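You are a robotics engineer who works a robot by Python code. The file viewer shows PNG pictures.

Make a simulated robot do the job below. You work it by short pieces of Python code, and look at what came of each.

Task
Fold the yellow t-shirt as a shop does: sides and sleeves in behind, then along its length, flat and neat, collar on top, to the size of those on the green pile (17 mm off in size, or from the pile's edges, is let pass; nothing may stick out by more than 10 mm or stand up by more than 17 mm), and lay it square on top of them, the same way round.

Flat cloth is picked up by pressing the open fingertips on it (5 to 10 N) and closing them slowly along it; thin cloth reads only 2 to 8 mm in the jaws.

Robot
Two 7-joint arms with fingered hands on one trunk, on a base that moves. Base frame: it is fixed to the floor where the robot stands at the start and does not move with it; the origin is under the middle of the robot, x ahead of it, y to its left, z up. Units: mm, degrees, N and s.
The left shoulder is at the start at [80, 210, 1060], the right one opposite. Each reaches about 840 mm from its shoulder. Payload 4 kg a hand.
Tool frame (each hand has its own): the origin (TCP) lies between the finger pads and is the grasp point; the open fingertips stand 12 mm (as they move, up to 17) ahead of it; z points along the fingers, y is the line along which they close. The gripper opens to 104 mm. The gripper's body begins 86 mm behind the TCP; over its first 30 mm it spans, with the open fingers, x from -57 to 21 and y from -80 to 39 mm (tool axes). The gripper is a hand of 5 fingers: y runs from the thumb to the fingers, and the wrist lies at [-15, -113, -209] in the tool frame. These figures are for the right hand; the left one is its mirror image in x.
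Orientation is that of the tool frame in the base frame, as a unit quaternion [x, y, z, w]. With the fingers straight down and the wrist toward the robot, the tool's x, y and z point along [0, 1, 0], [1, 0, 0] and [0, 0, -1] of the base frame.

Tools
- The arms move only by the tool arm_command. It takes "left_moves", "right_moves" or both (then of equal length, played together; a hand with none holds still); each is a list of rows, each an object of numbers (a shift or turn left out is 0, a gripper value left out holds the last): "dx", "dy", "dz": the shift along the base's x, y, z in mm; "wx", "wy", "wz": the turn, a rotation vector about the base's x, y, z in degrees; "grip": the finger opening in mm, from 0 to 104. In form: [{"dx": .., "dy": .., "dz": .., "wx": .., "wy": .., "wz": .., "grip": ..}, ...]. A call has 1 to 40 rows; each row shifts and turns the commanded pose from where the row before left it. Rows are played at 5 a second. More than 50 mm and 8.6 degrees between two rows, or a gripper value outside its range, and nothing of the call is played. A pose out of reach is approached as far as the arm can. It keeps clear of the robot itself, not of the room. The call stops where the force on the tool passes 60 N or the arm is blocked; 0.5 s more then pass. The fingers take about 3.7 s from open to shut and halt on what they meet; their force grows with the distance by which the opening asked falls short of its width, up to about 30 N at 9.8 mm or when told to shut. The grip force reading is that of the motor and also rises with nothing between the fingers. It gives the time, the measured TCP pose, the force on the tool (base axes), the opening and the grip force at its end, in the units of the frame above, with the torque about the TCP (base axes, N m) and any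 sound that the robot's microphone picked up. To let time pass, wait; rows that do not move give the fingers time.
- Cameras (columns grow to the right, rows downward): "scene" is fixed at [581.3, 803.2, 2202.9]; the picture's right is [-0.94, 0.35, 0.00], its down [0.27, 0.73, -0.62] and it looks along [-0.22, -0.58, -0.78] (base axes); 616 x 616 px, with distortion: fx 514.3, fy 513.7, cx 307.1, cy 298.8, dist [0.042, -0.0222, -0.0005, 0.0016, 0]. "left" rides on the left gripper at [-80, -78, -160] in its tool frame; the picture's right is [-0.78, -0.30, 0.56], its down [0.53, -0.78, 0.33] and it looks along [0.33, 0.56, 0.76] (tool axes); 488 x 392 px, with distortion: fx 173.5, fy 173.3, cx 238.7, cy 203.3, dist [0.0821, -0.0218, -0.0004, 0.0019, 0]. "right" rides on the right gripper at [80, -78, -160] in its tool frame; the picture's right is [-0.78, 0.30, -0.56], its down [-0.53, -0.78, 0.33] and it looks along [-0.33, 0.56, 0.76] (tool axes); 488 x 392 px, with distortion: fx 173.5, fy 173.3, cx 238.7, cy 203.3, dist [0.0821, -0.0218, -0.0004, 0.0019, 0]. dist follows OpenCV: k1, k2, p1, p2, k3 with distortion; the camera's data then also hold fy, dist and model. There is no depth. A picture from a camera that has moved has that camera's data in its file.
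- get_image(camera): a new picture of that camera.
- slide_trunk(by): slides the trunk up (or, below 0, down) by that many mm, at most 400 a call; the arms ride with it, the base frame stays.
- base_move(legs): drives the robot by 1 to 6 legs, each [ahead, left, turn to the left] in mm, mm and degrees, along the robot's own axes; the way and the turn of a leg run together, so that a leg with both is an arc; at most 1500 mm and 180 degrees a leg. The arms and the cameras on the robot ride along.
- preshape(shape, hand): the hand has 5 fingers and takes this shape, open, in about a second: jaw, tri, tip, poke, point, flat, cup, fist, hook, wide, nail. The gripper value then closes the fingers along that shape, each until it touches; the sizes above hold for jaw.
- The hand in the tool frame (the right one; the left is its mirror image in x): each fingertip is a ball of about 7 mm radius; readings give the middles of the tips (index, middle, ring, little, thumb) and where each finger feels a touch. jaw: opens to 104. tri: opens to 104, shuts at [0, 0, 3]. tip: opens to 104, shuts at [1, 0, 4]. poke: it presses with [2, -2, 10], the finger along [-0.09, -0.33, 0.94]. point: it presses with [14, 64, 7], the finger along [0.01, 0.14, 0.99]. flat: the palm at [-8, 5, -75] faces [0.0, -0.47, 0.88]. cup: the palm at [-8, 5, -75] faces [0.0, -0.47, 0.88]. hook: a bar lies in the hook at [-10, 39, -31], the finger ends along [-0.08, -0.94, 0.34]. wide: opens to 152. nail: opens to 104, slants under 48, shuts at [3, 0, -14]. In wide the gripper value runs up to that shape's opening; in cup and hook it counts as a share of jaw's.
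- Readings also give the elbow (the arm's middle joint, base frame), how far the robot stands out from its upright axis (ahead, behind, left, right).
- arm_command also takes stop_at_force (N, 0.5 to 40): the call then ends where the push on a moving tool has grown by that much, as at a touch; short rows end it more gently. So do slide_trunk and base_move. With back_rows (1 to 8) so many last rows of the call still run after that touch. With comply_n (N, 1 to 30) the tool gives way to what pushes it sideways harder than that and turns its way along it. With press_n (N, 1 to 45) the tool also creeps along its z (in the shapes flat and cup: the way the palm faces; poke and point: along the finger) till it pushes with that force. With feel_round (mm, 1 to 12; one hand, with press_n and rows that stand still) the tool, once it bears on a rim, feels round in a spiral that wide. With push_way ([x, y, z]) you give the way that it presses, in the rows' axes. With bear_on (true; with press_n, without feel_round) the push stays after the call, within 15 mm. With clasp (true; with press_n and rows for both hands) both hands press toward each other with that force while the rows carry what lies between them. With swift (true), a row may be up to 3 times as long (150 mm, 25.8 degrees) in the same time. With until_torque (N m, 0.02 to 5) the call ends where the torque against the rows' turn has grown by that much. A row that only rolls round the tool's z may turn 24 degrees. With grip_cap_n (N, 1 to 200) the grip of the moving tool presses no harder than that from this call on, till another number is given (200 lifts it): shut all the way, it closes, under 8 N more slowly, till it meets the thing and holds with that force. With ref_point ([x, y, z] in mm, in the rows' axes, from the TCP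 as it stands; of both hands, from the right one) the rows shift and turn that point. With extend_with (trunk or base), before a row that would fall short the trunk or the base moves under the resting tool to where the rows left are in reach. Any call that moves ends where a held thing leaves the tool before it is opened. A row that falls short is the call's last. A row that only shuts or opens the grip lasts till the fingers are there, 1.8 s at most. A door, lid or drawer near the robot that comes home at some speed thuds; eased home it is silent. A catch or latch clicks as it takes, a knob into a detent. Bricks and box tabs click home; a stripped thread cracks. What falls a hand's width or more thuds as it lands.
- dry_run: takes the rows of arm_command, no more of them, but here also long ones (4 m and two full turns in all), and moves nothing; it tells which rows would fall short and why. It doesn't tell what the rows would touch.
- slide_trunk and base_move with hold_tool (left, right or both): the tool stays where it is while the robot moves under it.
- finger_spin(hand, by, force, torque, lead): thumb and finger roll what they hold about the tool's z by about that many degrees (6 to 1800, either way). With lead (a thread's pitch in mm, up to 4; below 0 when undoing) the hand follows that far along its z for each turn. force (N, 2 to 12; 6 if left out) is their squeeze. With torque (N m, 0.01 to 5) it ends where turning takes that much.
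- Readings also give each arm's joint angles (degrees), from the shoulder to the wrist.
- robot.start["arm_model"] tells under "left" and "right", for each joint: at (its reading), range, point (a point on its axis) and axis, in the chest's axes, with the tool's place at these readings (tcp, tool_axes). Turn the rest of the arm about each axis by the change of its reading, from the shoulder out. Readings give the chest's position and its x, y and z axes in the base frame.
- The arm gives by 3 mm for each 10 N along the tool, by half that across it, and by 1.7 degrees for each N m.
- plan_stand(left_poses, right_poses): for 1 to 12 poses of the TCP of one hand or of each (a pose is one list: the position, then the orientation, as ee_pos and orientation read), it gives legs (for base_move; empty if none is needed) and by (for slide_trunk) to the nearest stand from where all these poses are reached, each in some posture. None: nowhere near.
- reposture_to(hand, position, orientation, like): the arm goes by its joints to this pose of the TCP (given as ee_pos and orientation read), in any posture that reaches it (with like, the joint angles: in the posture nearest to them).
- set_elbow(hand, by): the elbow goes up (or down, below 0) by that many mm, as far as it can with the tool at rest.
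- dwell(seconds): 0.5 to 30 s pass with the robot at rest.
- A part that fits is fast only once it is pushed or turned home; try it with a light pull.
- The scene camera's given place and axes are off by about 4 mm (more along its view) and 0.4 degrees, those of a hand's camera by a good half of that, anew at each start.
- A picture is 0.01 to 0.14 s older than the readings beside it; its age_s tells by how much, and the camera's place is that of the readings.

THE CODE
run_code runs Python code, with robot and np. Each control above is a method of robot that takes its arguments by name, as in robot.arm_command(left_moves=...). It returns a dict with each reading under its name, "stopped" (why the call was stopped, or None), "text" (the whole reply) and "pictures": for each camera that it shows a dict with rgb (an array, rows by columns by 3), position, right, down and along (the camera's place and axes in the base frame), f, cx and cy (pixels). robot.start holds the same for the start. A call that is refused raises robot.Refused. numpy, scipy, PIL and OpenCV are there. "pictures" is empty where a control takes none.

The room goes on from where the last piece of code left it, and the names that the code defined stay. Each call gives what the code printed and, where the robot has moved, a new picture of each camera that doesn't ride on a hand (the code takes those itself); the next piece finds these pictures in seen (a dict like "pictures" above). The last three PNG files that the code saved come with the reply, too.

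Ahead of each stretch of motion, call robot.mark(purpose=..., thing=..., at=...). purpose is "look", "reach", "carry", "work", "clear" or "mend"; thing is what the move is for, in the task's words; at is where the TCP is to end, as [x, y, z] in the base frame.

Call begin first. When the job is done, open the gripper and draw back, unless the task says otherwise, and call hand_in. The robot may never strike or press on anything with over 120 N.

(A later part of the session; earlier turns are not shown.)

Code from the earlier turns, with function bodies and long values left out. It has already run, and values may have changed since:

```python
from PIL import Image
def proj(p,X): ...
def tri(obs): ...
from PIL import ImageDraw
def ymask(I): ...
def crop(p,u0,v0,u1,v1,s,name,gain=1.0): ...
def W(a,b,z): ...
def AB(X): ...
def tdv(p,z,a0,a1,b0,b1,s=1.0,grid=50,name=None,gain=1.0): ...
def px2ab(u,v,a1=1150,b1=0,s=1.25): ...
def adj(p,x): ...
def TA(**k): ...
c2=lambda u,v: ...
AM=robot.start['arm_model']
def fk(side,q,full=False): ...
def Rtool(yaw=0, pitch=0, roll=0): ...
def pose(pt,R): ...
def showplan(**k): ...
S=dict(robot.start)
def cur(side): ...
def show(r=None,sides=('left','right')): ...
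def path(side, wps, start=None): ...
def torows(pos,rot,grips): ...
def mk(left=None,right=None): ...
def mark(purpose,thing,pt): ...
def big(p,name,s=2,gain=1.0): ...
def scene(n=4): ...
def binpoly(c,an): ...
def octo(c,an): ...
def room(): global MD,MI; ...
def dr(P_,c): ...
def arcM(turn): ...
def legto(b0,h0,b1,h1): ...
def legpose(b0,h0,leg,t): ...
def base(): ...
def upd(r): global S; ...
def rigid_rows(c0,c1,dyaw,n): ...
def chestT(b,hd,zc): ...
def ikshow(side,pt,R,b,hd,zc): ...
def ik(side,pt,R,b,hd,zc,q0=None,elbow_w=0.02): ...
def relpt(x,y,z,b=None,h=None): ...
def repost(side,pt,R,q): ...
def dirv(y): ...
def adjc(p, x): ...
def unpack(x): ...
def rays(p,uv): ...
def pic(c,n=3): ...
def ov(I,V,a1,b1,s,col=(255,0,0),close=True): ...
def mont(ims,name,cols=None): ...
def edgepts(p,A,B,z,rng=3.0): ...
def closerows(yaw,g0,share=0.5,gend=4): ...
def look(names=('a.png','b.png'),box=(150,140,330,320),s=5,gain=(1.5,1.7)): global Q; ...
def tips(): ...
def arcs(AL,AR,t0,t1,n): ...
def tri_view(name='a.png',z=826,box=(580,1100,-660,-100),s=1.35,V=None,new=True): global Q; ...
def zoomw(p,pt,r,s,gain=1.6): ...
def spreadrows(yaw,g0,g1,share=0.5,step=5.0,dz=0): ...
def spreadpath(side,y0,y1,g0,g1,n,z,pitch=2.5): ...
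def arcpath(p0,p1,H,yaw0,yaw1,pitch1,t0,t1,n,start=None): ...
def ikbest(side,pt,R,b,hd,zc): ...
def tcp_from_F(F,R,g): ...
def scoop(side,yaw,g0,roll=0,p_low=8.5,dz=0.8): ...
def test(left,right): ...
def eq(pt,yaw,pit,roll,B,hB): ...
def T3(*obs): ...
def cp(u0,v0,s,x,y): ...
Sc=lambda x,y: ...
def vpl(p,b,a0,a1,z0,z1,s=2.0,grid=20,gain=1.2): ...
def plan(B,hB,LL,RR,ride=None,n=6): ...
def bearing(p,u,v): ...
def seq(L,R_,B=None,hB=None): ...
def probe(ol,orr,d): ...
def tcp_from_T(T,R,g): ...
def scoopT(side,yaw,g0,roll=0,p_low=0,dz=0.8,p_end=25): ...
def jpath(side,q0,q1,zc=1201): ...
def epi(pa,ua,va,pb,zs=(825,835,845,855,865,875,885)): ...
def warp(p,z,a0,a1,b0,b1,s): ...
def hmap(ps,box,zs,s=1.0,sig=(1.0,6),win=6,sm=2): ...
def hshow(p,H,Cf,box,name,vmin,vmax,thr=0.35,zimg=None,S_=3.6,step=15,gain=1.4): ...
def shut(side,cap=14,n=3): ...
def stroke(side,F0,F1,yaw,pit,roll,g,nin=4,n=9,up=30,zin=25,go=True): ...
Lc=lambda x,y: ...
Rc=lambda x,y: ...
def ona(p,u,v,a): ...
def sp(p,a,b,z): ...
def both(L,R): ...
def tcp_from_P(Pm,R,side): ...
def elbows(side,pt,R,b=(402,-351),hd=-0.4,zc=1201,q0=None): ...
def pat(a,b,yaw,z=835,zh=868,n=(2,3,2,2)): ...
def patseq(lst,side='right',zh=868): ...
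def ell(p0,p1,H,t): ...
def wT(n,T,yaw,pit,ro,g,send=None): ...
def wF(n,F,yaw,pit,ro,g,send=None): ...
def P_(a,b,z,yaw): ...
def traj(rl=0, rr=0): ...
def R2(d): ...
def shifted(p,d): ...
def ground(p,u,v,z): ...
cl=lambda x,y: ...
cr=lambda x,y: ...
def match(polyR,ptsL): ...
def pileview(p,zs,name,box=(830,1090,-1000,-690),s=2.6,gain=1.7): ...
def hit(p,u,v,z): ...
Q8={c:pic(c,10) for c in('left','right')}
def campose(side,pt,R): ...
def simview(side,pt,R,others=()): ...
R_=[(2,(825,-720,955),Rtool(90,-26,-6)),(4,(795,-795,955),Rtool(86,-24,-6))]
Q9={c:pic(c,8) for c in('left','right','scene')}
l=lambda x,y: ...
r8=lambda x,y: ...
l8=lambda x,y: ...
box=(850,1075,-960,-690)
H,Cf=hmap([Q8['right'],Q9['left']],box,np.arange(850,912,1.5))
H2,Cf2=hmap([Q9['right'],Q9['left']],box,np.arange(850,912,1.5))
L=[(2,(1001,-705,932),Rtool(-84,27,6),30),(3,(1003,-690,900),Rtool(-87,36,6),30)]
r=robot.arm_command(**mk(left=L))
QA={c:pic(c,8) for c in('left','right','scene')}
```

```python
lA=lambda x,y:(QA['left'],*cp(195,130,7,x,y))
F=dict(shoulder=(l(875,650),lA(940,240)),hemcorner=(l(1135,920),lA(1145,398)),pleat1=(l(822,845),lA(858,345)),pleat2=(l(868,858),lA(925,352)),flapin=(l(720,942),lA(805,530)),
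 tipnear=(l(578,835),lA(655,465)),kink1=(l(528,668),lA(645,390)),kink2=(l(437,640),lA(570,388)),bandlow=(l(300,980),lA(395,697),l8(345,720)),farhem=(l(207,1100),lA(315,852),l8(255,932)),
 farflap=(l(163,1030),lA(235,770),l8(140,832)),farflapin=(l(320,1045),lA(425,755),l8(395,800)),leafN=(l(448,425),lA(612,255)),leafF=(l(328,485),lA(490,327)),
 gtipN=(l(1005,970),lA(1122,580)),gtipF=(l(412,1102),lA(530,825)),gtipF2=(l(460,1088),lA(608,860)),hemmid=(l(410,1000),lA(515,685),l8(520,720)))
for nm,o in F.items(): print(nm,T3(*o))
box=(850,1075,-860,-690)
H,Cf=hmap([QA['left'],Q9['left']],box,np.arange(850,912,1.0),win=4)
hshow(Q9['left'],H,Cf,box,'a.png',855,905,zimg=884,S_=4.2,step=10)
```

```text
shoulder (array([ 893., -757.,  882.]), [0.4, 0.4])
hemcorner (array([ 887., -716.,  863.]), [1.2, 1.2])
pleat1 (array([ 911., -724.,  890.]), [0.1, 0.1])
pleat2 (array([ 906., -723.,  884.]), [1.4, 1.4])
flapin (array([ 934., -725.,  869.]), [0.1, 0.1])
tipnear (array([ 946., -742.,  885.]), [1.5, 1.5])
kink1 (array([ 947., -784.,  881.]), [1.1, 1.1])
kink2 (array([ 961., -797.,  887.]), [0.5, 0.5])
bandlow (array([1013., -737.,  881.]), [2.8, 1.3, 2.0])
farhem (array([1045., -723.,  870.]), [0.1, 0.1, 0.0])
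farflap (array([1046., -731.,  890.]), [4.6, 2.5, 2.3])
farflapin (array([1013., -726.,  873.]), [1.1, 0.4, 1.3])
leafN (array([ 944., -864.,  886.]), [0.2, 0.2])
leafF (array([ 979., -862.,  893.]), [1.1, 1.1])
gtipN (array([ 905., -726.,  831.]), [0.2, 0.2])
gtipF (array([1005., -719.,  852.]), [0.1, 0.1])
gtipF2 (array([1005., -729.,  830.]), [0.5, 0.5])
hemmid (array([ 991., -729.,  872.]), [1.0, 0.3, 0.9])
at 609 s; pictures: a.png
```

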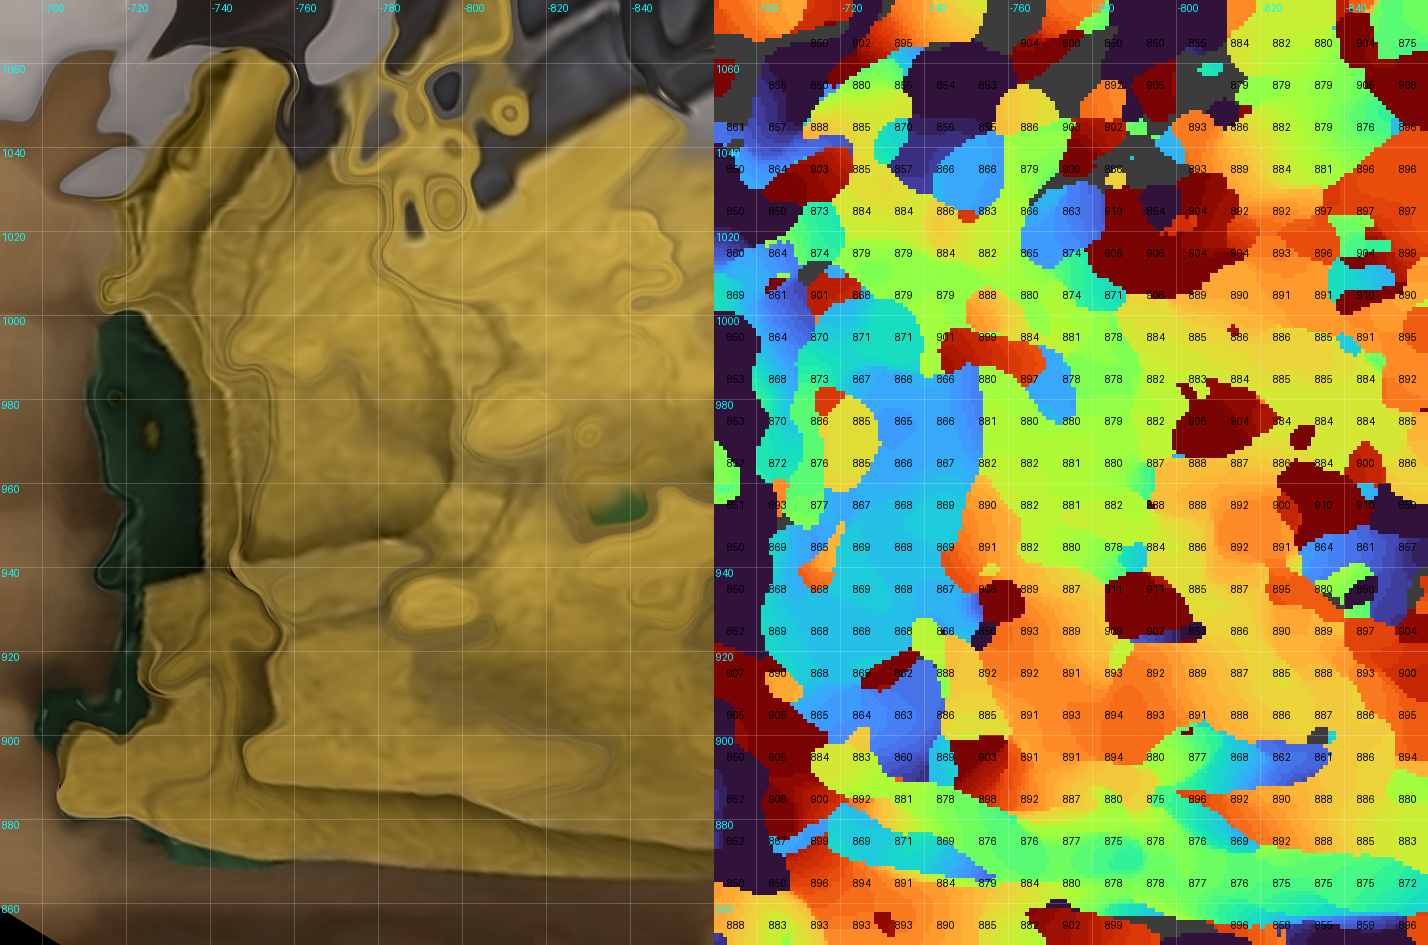

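```python
L=[wT(3,(981,-715,876),-88,36,3,30),wT(3,(981,-740,874.5),-88,36,3,30),wT(3,(981,-757,875.5),-88,36,3,30)]
mark('reach','yellow t-shirt',L[-1][1])
r=robot.arm_command(**mk(left=L)); show(r,('left',)); tips()
QB={c:pic(c,5) for c in('left',)}
crop(QB['left'],195,130,395,290,7,'l.png',1.5)
```

```text
left_moves 9 max step 19.7 1.1
stopped: None t 611.3
left tcp [ 981.3 -773.8  890.9] z_ax [ 0.06 -0.58 -0.81] y_ax [ 0.   -0.81  0.58] F [ 0.3  0.  -0.8] open 29.5 gf 0.1 elbow [ 849. -288. 1010.] q [55.3, 51.0, -86.2, 77.6, 113.1, -28.3, -70.3]
base [ 436. -491.] -38.1 chest z 1199.8
left [[-7.3, 21.9, 3.9], [8.7, 22.5, 3.9], [25.4, -7.0, -55.9], [37.2, -8.2, -62.1], [-0.1, -22.6, 2.5]] None
right [[5.8, 19.1, 4.6], [-11.4, 19.2, 4.4], [-27.1, 19.9, -0.2], [-42.8, 21.1, -12.2], [0.1, -20.8, 3.6]] None
at 611 s; pictures: scene, l.png
```

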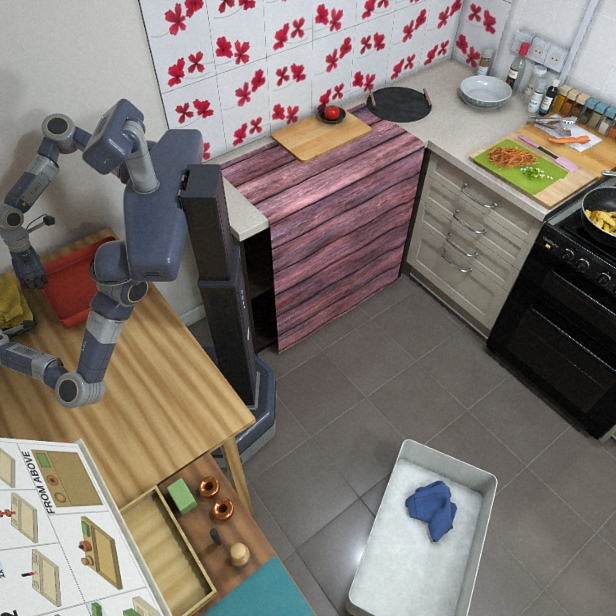

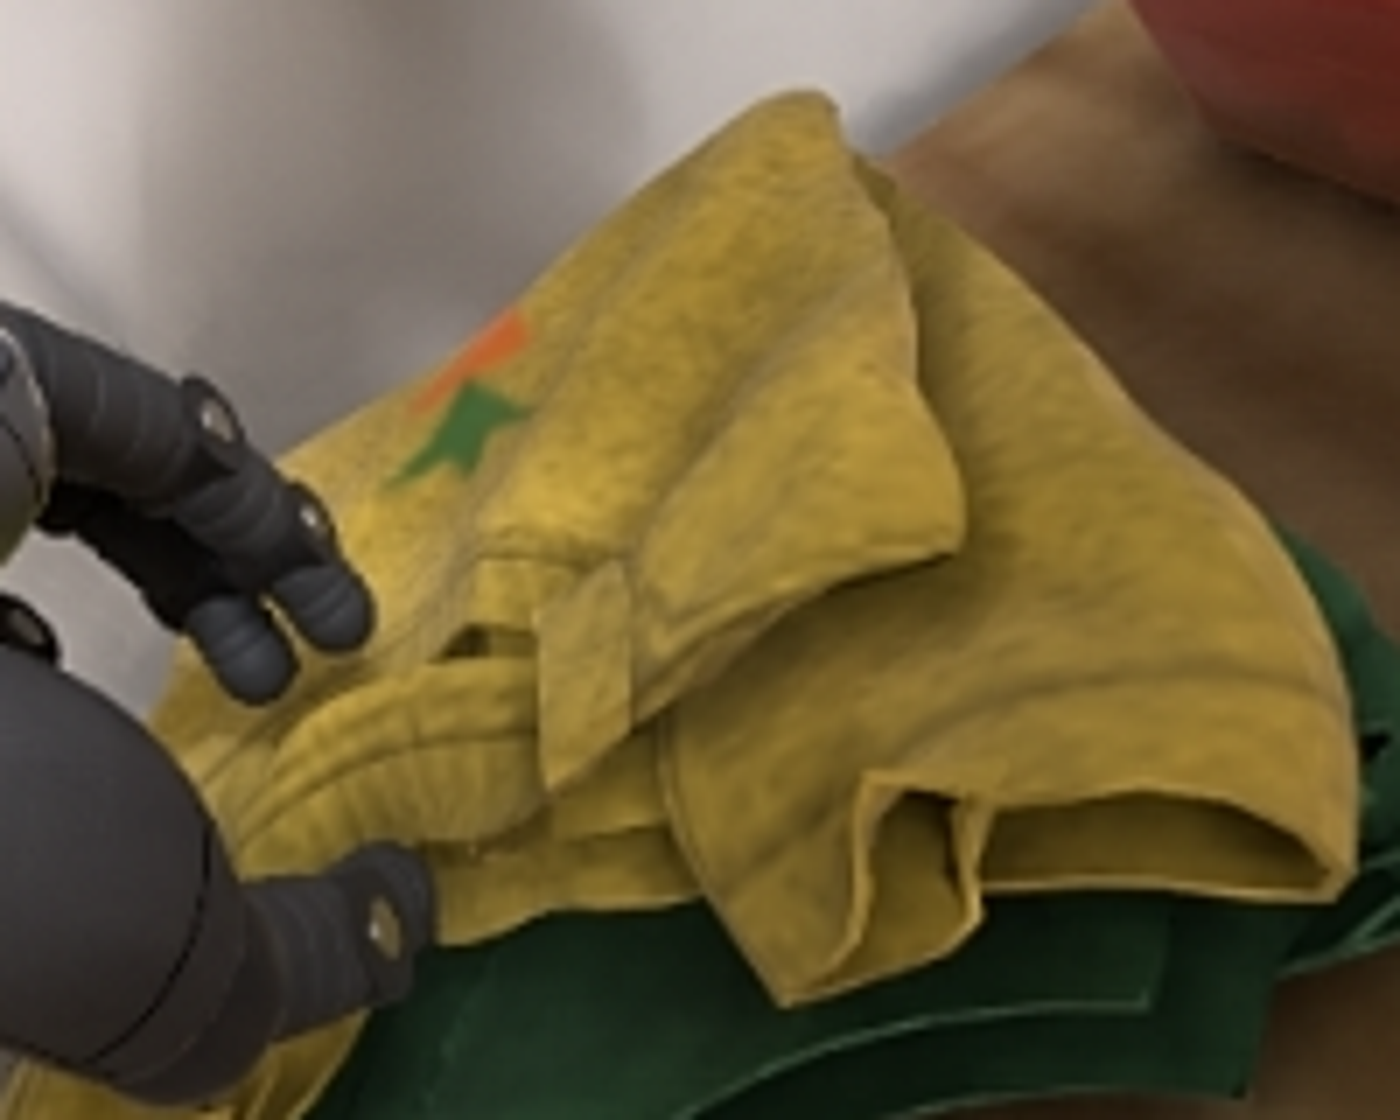

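```python
QB={c:pic(c,10) for c in('left','right')}
def tipmark(p,side,u0,v0,u1,v1,s,name,gain=1.6,extra=()):
    crop(p,u0,v0,u1,v1,s,name,gain); I=Image.open(name); d=ImageDraw.Draw(I)
    for sd in ([side] if isinstance(side,str) else side):
        pp,R=cur(sd)
        for t in S[sd+'_fingertips']:
            X=W(*pp)+R@np.array(t); u,v=proj(p,X[None])[0]; rr=7/np.linalg.norm(X-p['position'])*p['f']*s
            x,y=(u-u0+.5)*s,(v-v0+.5)*s; d.ellipse([x-rr,y-rr,x+rr,y+rr],outline=(0,255,255))
    for e in extra:
        u,v=proj(p,W(*e)[None])[0]; x,y=(u-u0+.5)*s,(v-v0+.5)*s; d.ellipse([x-3,y-3,x+3,y+3],fill=(255,0,0)); d.text((x+4,y),str(tuple(e)),fill=(255,0,0))
    I.save(name)
tipmark(QB['left'],'left',205,200,315,290,12,'l.png',1.8)
crop(QB['right'],215,235,325,325,10,'r.png',1.6)
```

```text
at 612 s; pictures: l.png, r.png
```

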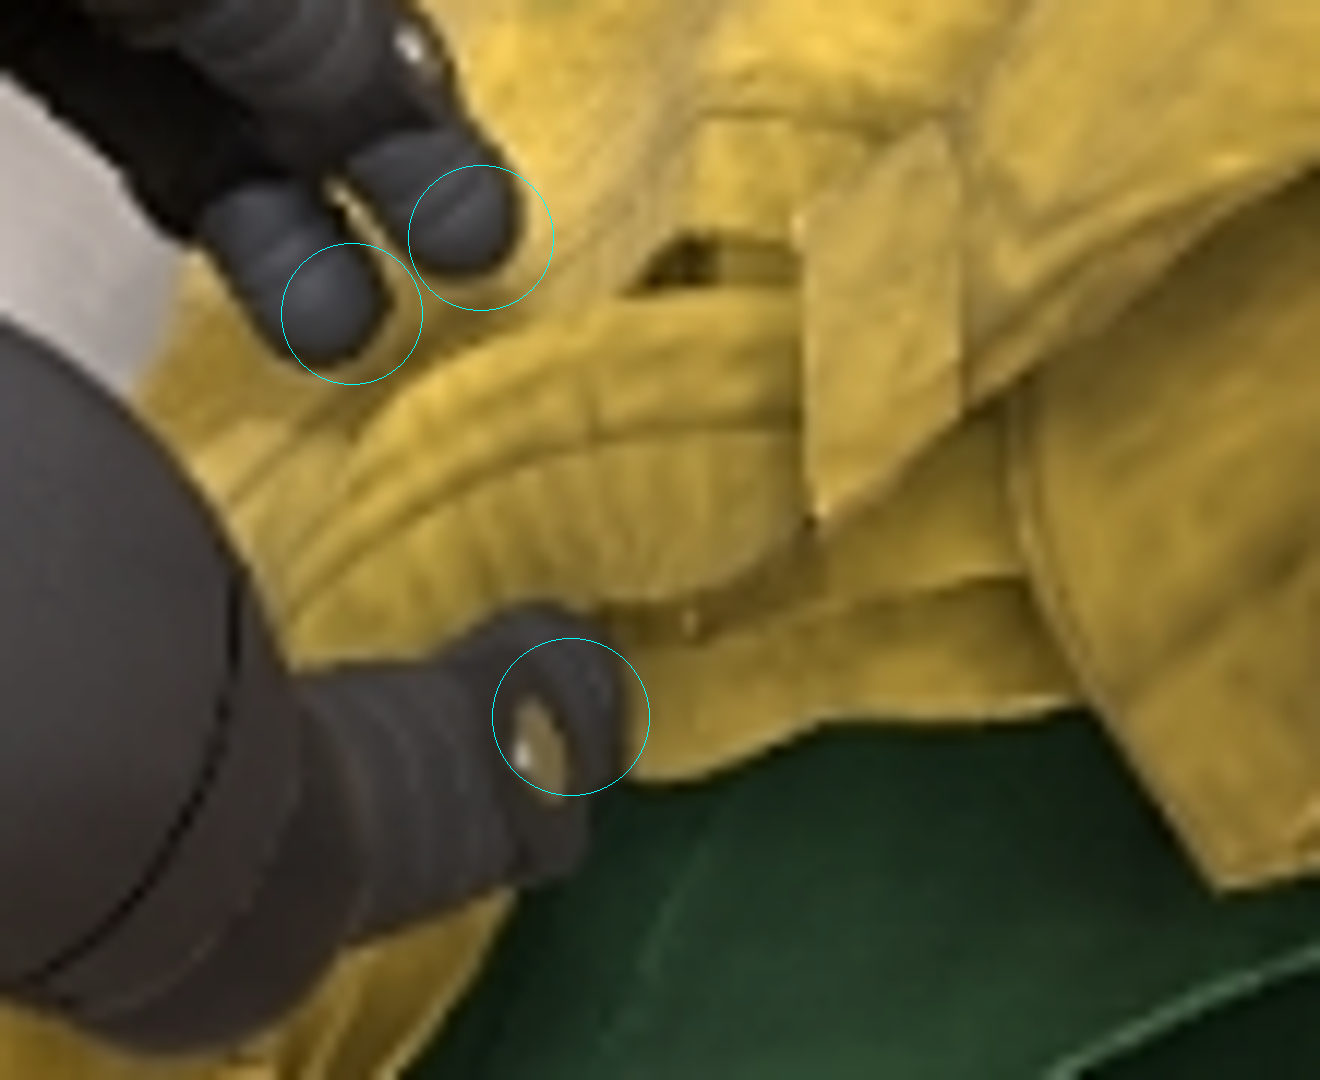

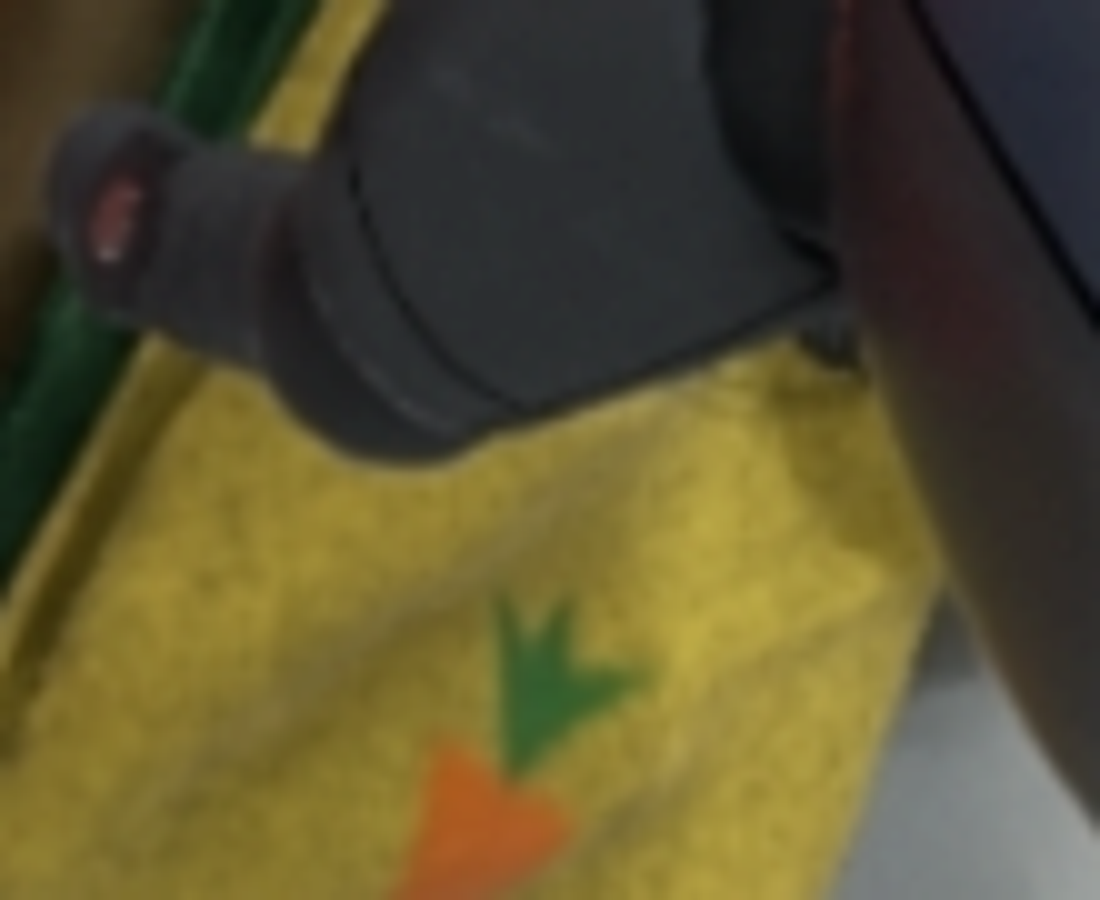

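```python
L=[wT(2,(981,-760,883),-88,36,3,30),wT(3,(983,-760,895),-88,36,3,30)]
r=robot.arm_command(**mk(left=L)); show(r,('left',))
QB={c:pic(c,6) for c in('left',)}
tipmark(QB['left'],'left',195,150,395,310,7,'l.png',1.6)
```

```text
left_moves 5 max step 4.3 0.2
stopped: None t 613.3
left tcp [ 983.2 -777.   909.2] z_ax [ 0.06 -0.59 -0.81] y_ax [-0.01 -0.81  0.59] F [-0.9 -2.4 -1.4] open 29.5 gf 0.0 elbow [ 856. -288. 1019.] q [54.7, 53.2, -85.5, 78.7, 112.5, -28.6, -67.5]
base [ 436. -491.] -38.1 chest z 1199.8
at 613 s; pictures: scene, l.png
```

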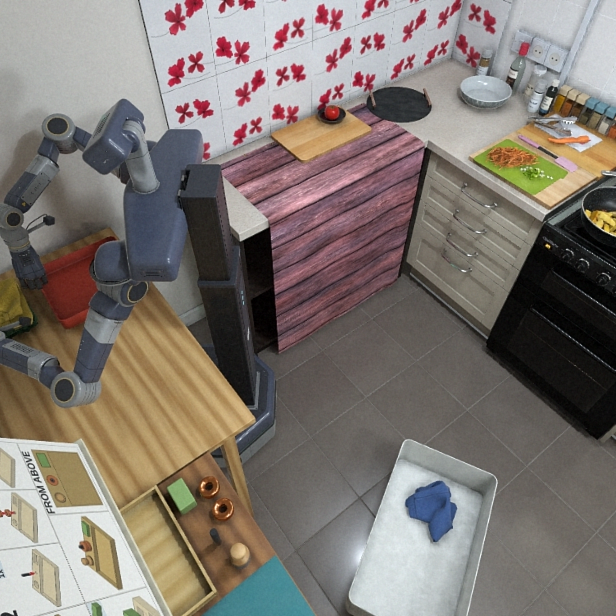

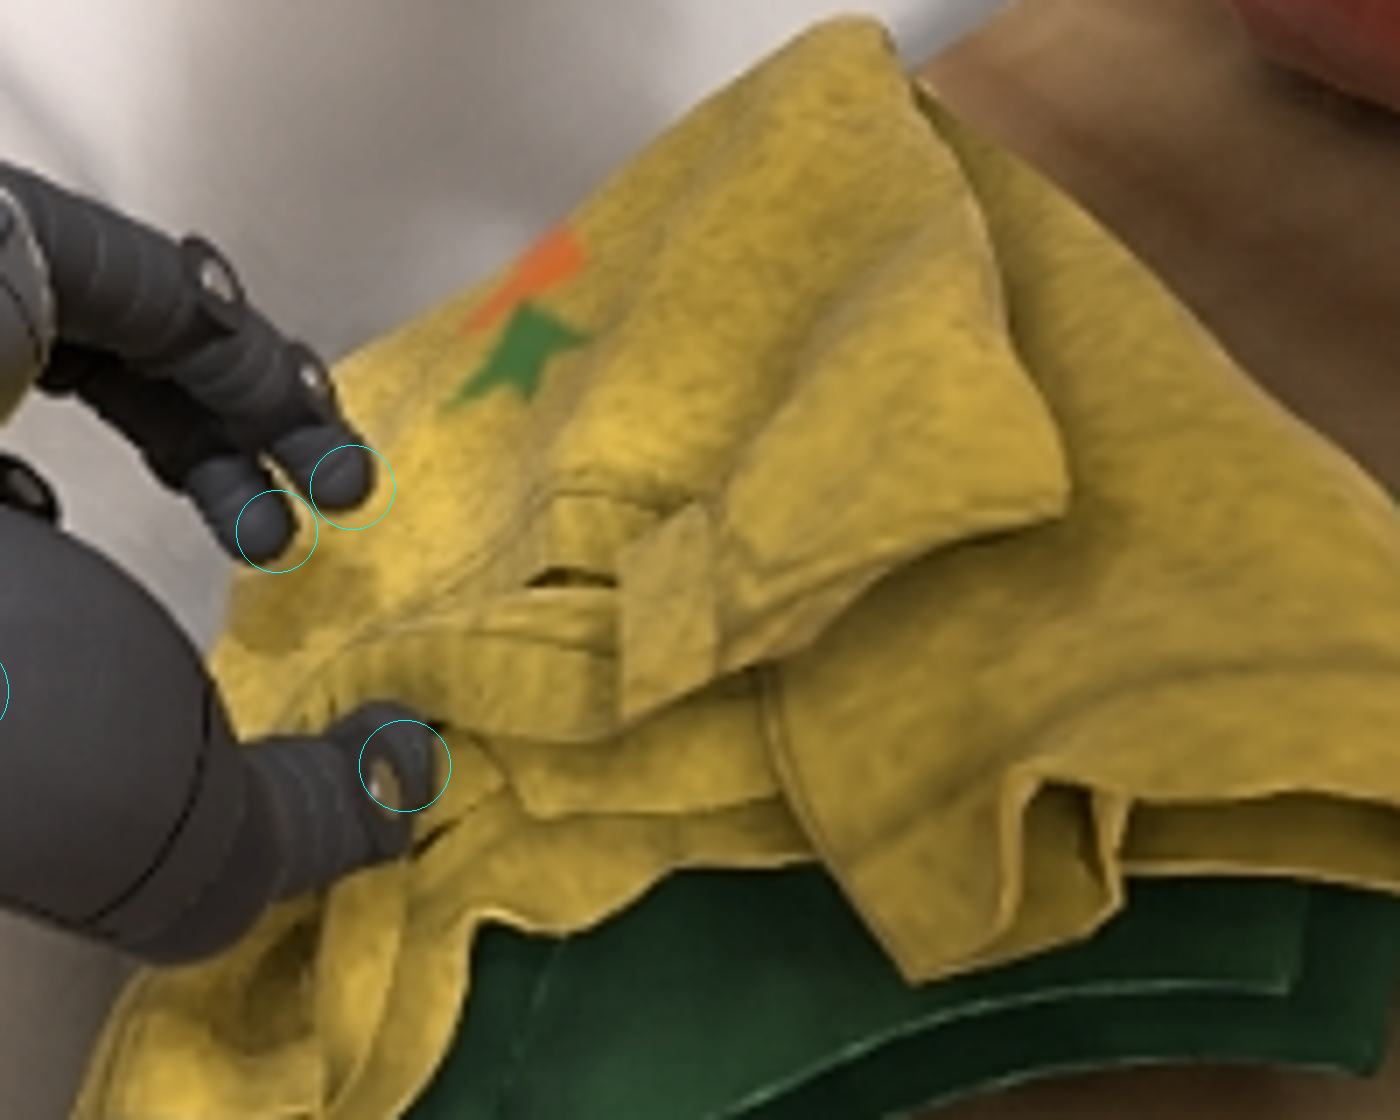

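```python
L=[wT(2,(983,-762,893),-88,32,3,20,20),wT(2,(983,-763,892),-88,30,3,10,10),wT(2,(983,-763,892),-88,30,3,2,0)]
mark('work','yellow t-shirt',L[-1][1])
k=mk(left=L); k['left_moves']+= [{}]*3
r=robot.arm_command(**k,grip_cap_n=14); show(r,('left',)); tips()
QB={c:pic(c,6) for c in('left',)}
tipmark(QB['left'],'left',195,150,395,310,7,'l.png',1.6)
```

```text
left_moves 6 max step 2.8 2.0
stopped: None t 615.7
left tcp [ 982.6 -768.8  898.6] z_ax [ 0.06 -0.5  -0.86] y_ax [ 0.01 -0.87  0.5 ] F [-1.5 -1.3 -0.4] open 0.0 gf 14.0 elbow [ 875. -284. 1050.] q [54.5, 59.7, -91.9, 80.1, 108.8, -25.4, -57.0]
base [ 436. -491.] -38.1 chest z 1200.4
left [[-8.4, 0.7, 3.9], [6.3, 3.2, 4.6], [24.9, -7.6, -57.5], [36.0, -8.4, -63.4], [-0.2, -9.4, 4.2]] None
right [[5.8, 19.1, 4.6], [-11.4, 19.2, 4.4], [-27.1, 19.9, -0.2], [-42.8, 21.1, -12.2], [0.1, -20.8, 3.6]] None
at 616 s; pictures: scene, l.png
```

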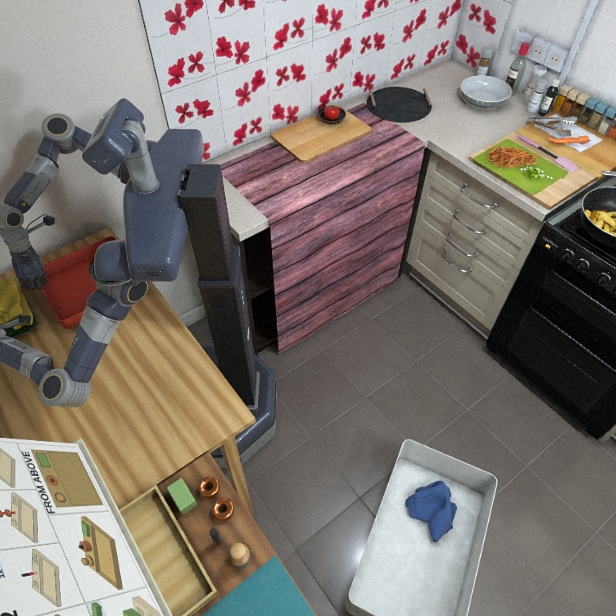

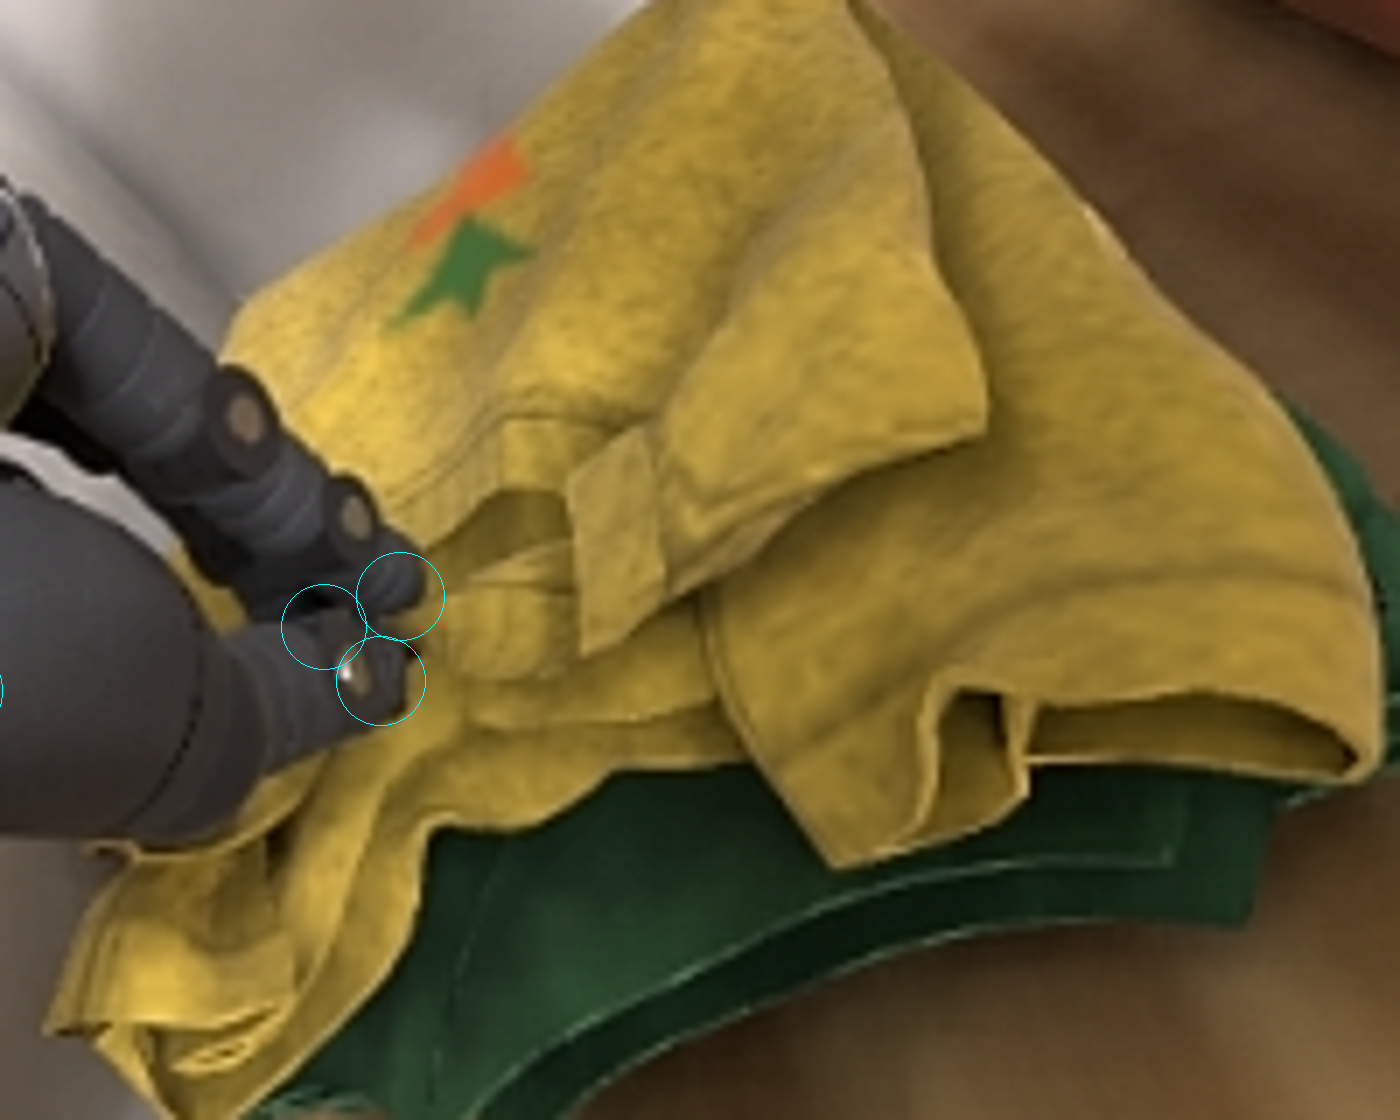

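```python
Qp=QB
L=[(4,(980,-748,906),Rtool(-88,32,3))]
r=robot.arm_command(**mk(left=L)); show(r,('left',)); tips()
QB={c:pic(c,6) for c in('left',)}
tipmark(QB['left'],'left',195,150,395,310,7,'l.png',1.6)
```

```text
left_moves 4 max step 6.6 0.5
stopped: None t 619.9
left tcp [ 980.2 -747.7  905.7] z_ax [ 0.06 -0.52 -0.85] y_ax [ 0.   -0.85  0.53] F [-1.4 -2.7 -0.8] open 0.0 gf 13.9 elbow [ 863. -263. 1043.] q [59.7, 58.3, -92.0, 83.2, 111.1, -27.4, -61.2]
base [ 436. -491.] -38.1 chest z 1200.5
left [[-10.3, 1.6, 4.2], [8.8, 2.2, 5.2], [25.0, -4.7, -66.8], [36.9, -4.4, -70.5], [0.0, -7.7, 4.5]] None
right [[5.8, 19.1, 4.6], [-11.4, 19.2, 4.4], [-27.1, 19.9, -0.2], [-42.8, 21.1, -12.2], [0.1, -20.8, 3.6]] None
at 620 s; pictures: scene, l.png
```

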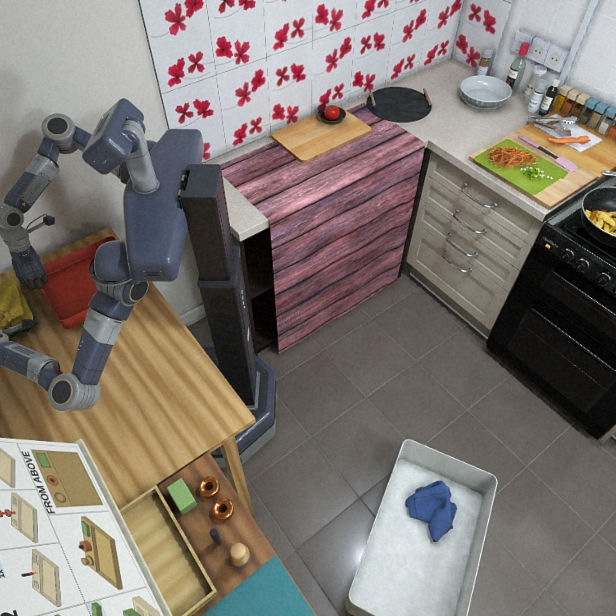

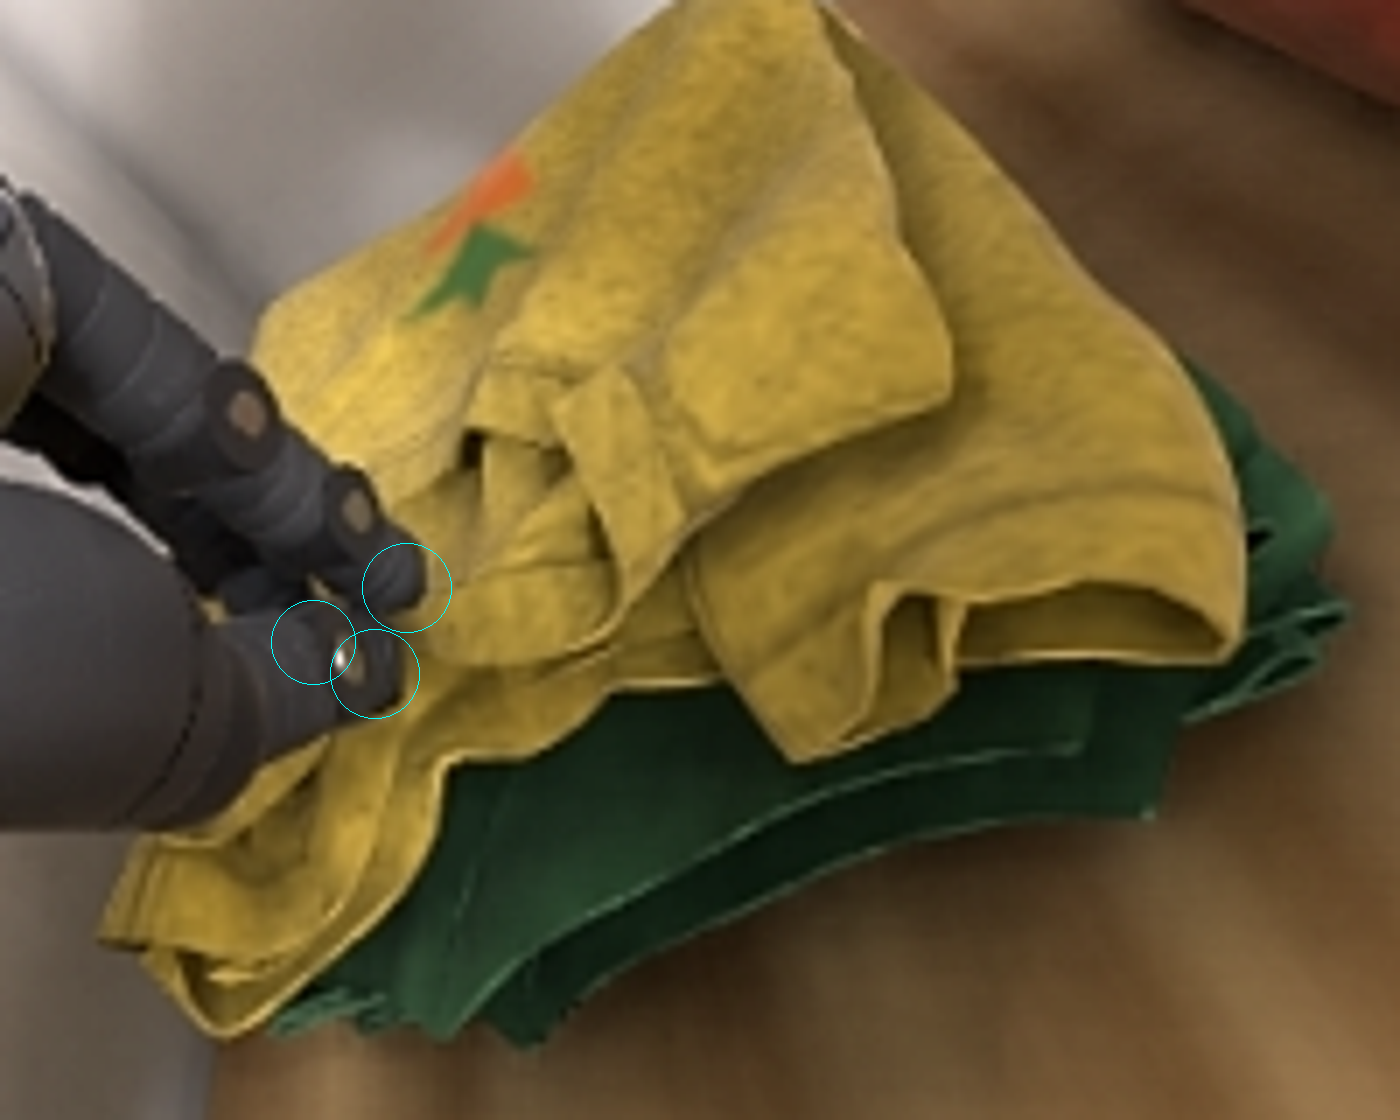

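```python
ex=[(893,-757,882),(887,-716,863),(911,-724,890),(934,-725,869),(946,-742,885),(961,-797,887),(1045,-723,870),(944,-864,886),(979,-862,893),(1005,-719,852),(905,-726,831)]
tipmark(QB['left'],'left',195,140,395,310,7,'l.png',1.6,extra=ex)
QB['right']=pic('right',6); QB['scene']=pic('scene',6)
crop(QB['right'],180,250,330,370,8,'r.png',1.6)
crop(QB['scene'],0,255,60,350,10,'s.png',1.5)
```

```text
at 620 s; pictures: l.png, r.png, s.png
```

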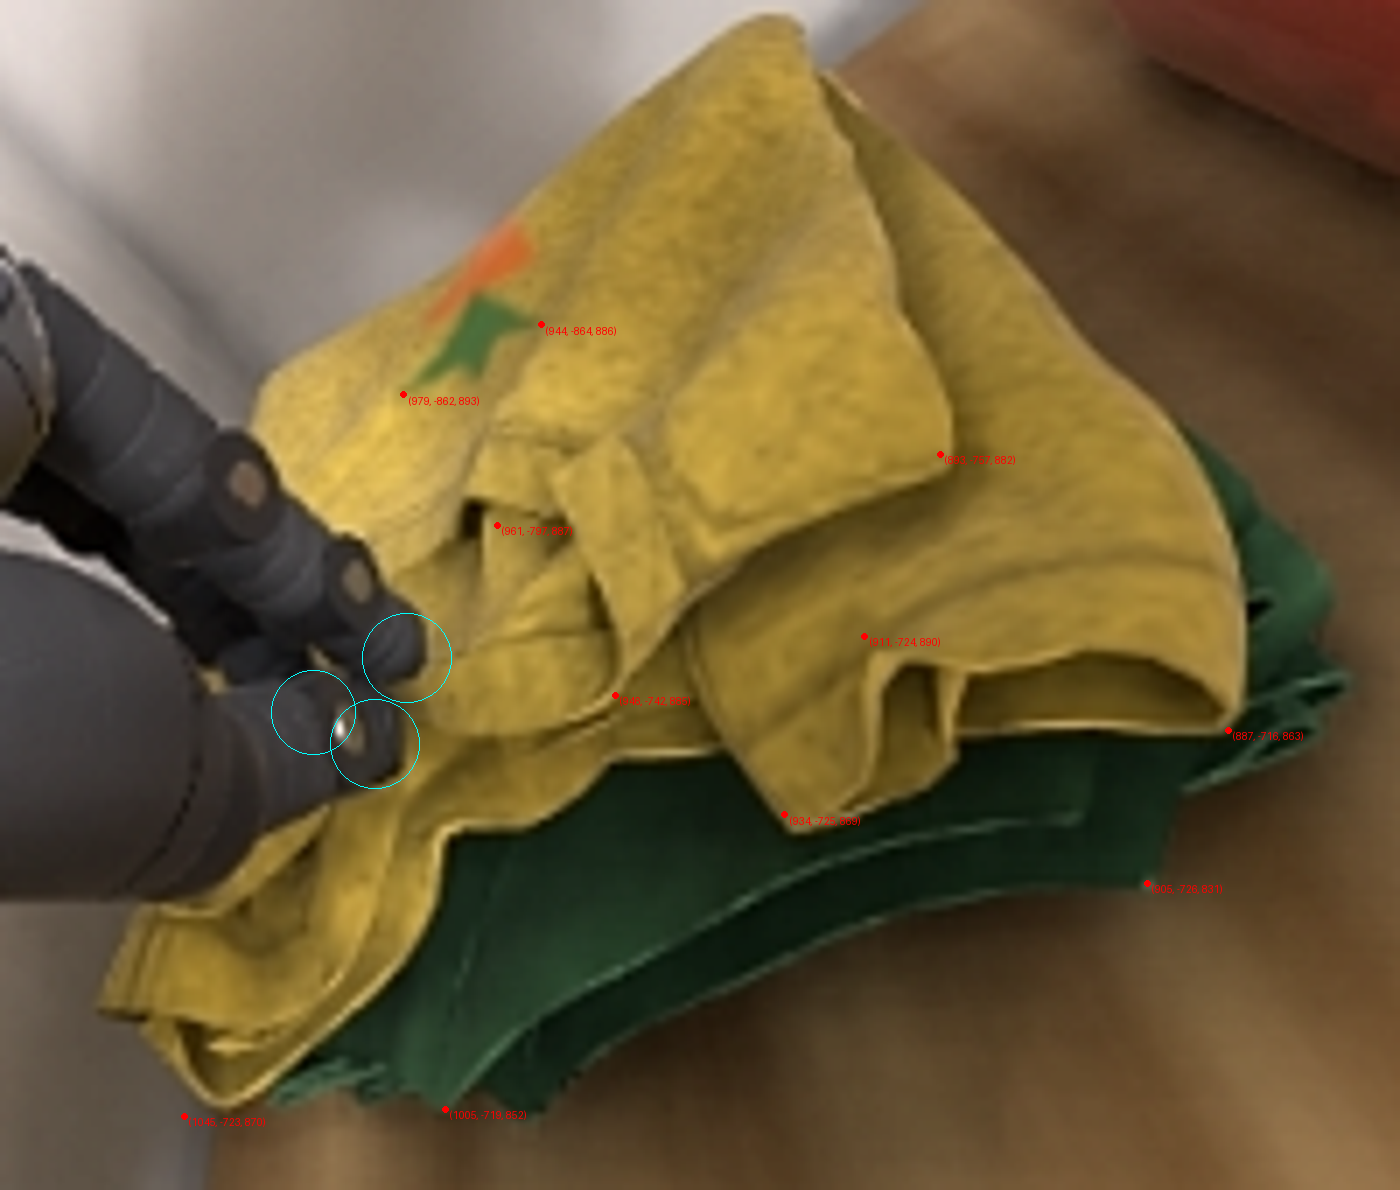

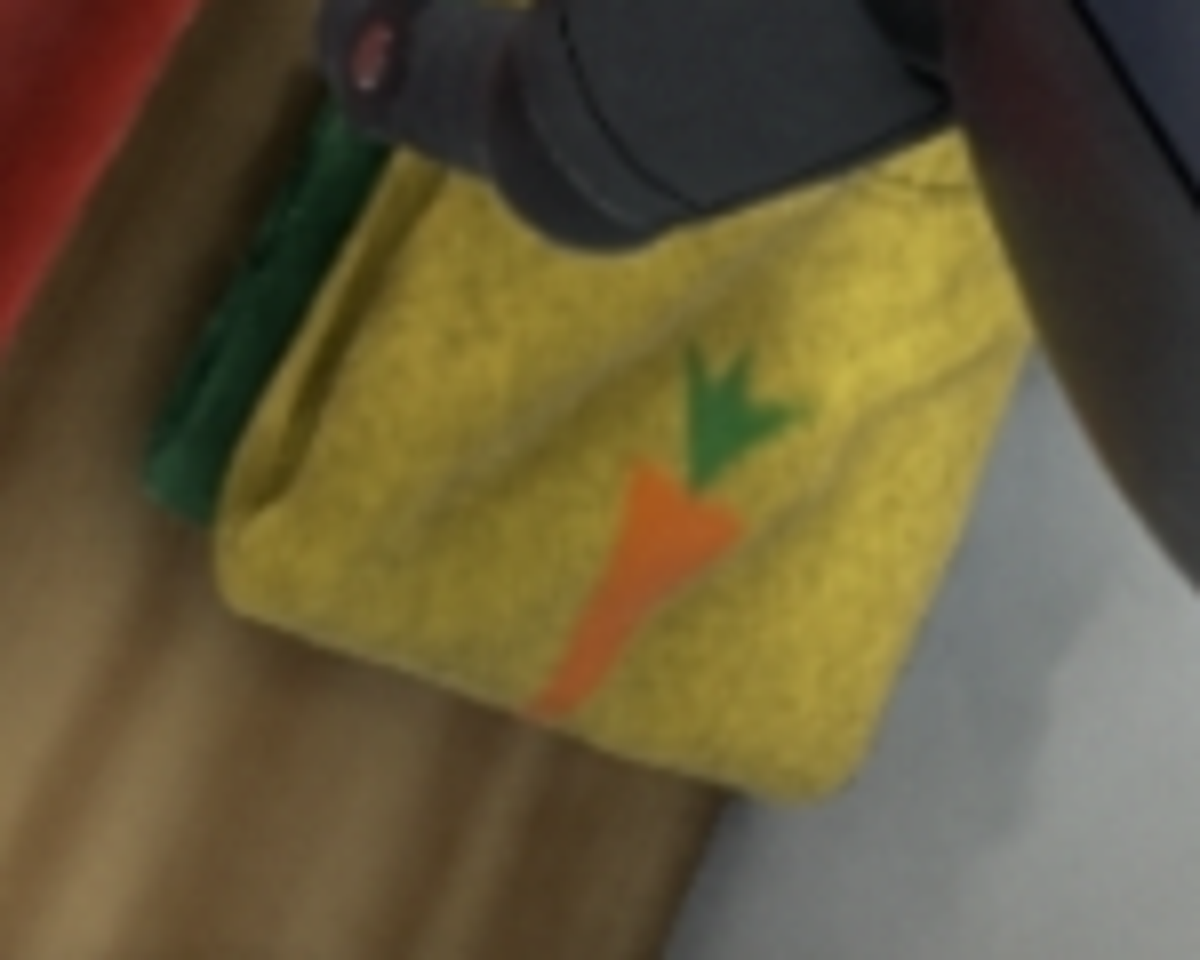

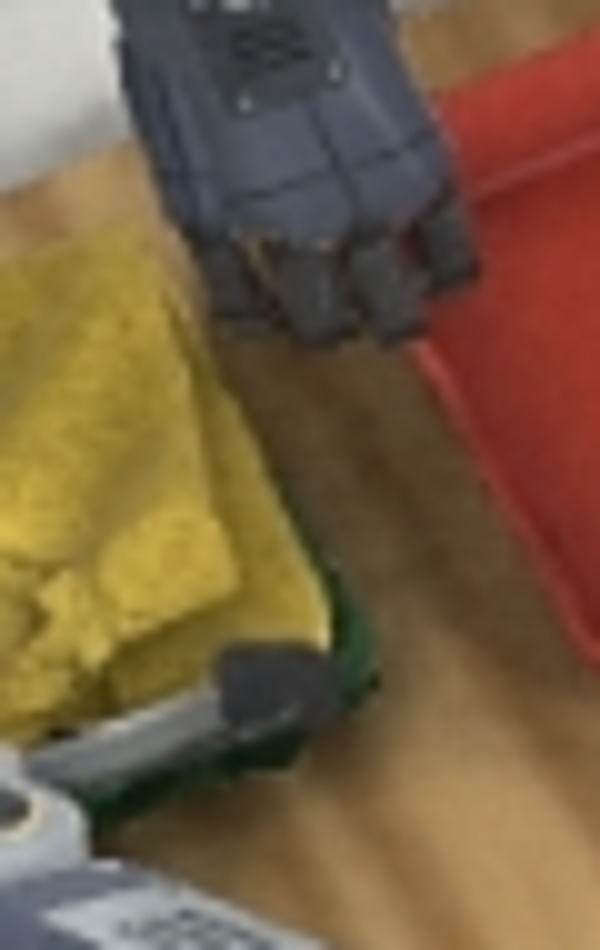

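```python
print(AM['right']['range'])
Rr=(100,-38,-18)
R_=[(4,(850,-725,950),Rtool(94,-32,-12),40),wF(4,(900,-728,908),*Rr,40,40)]
L=[(4,(980,-748,906),Rtool(-88,32,3)),(4,(982,-748,920),Rtool(-88,36,0))]
test(L,R_)
print(R_[-1][1])
test(L+[(6,(982,-748,920),Rtool(-88,36,0))],R_+[wF(3,(905,-742,874.5),*Rr,40,40),wF(3,(908,-765,875),*Rr,40,40)])
```

```text
[[-107.0, 107.0], [-66.0, 124.0], [-147.0, 147.0], [2.0, 147.0], [-164.0, 164.0], [-115.0, 115.0], [-172.0, 172.0]]
left_moves 8 max step 5.1 1.2
right_moves 8 max step 31.1 2.9
every row is in reach

[ 897.36313044 -747.59634078  926.46511161]
left_moves 14 max step 4.9 1.2
right_moves 14 max step 31.1 2.9
every row is in reach
at 620 s; pictures: scene
```

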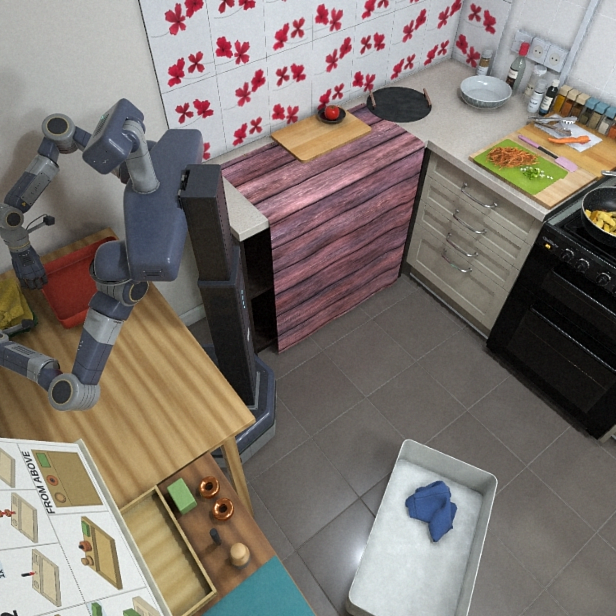

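```python
mark('reach','yellow t-shirt',(900,-760,892))
r=robot.preshape(shape='tri',hand='right'); upd(r)
Qp=QB
R_=[(5,(828,-760,945),Rtool(96,-34,-15),40)]
L=[(5,(982,-748,920),Rtool(-88,36,0))]
r=robot.arm_command(**mk(left=L,right=R_)); show(r); tips()
QB={c:pic(c,6) for c in('left','right','scene')}
tipmark(QB['left'],'left',195,150,395,320,7,'l.png',1.6,extra=ex)
crop(QB['right'],130,200,350,392,6,'r.png',1.6)
```

```text
left_moves 5 max step 3.6 1.1
right_moves 5 max step 12.3 3.1
stopped: None t 622.5
left tcp [ 982.2 -747.7  920.1] z_ax [ 0.02 -0.59 -0.8 ] y_ax [ 0.03 -0.8   0.59] F [-0.7 -1.9 -2.1] open 0.0 gf 13.8 elbow [ 848. -265. 1023.] q [60.7, 53.9, -87.0, 82.0, 115.3, -31.7, -66.4]
right tcp [ 827.9 -759.6  945.2] z_ax [ 0.27 -0.53 -0.8 ] y_ax [ 0.06  0.84 -0.54] F [-0.4 -1.8  0. ] open 39.6 gf 0.2 elbow [ 564. -912. 1307.] q [5.3, 109.0, -116.1, 87.5, -73.7, 51.6, 121.5]
base [ 436. -491.] -38.1 chest z 1200.5
left [[-10.3, 1.6, 4.2], [8.8, 2.2, 5.2], [25.0, -4.7, -66.8], [36.9, -4.4, -70.5], [0.0, -7.7, 4.5]] None
right [[7.2, 26.0, 3.6], [-8.9, 23.5, 2.8], [-24.2, -7.2, -56.7], [-36.8, -8.7, -63.2], [-1.0, -24.2, 1.7]] None
at 622 s; pictures: scene, l.png, r.png
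```

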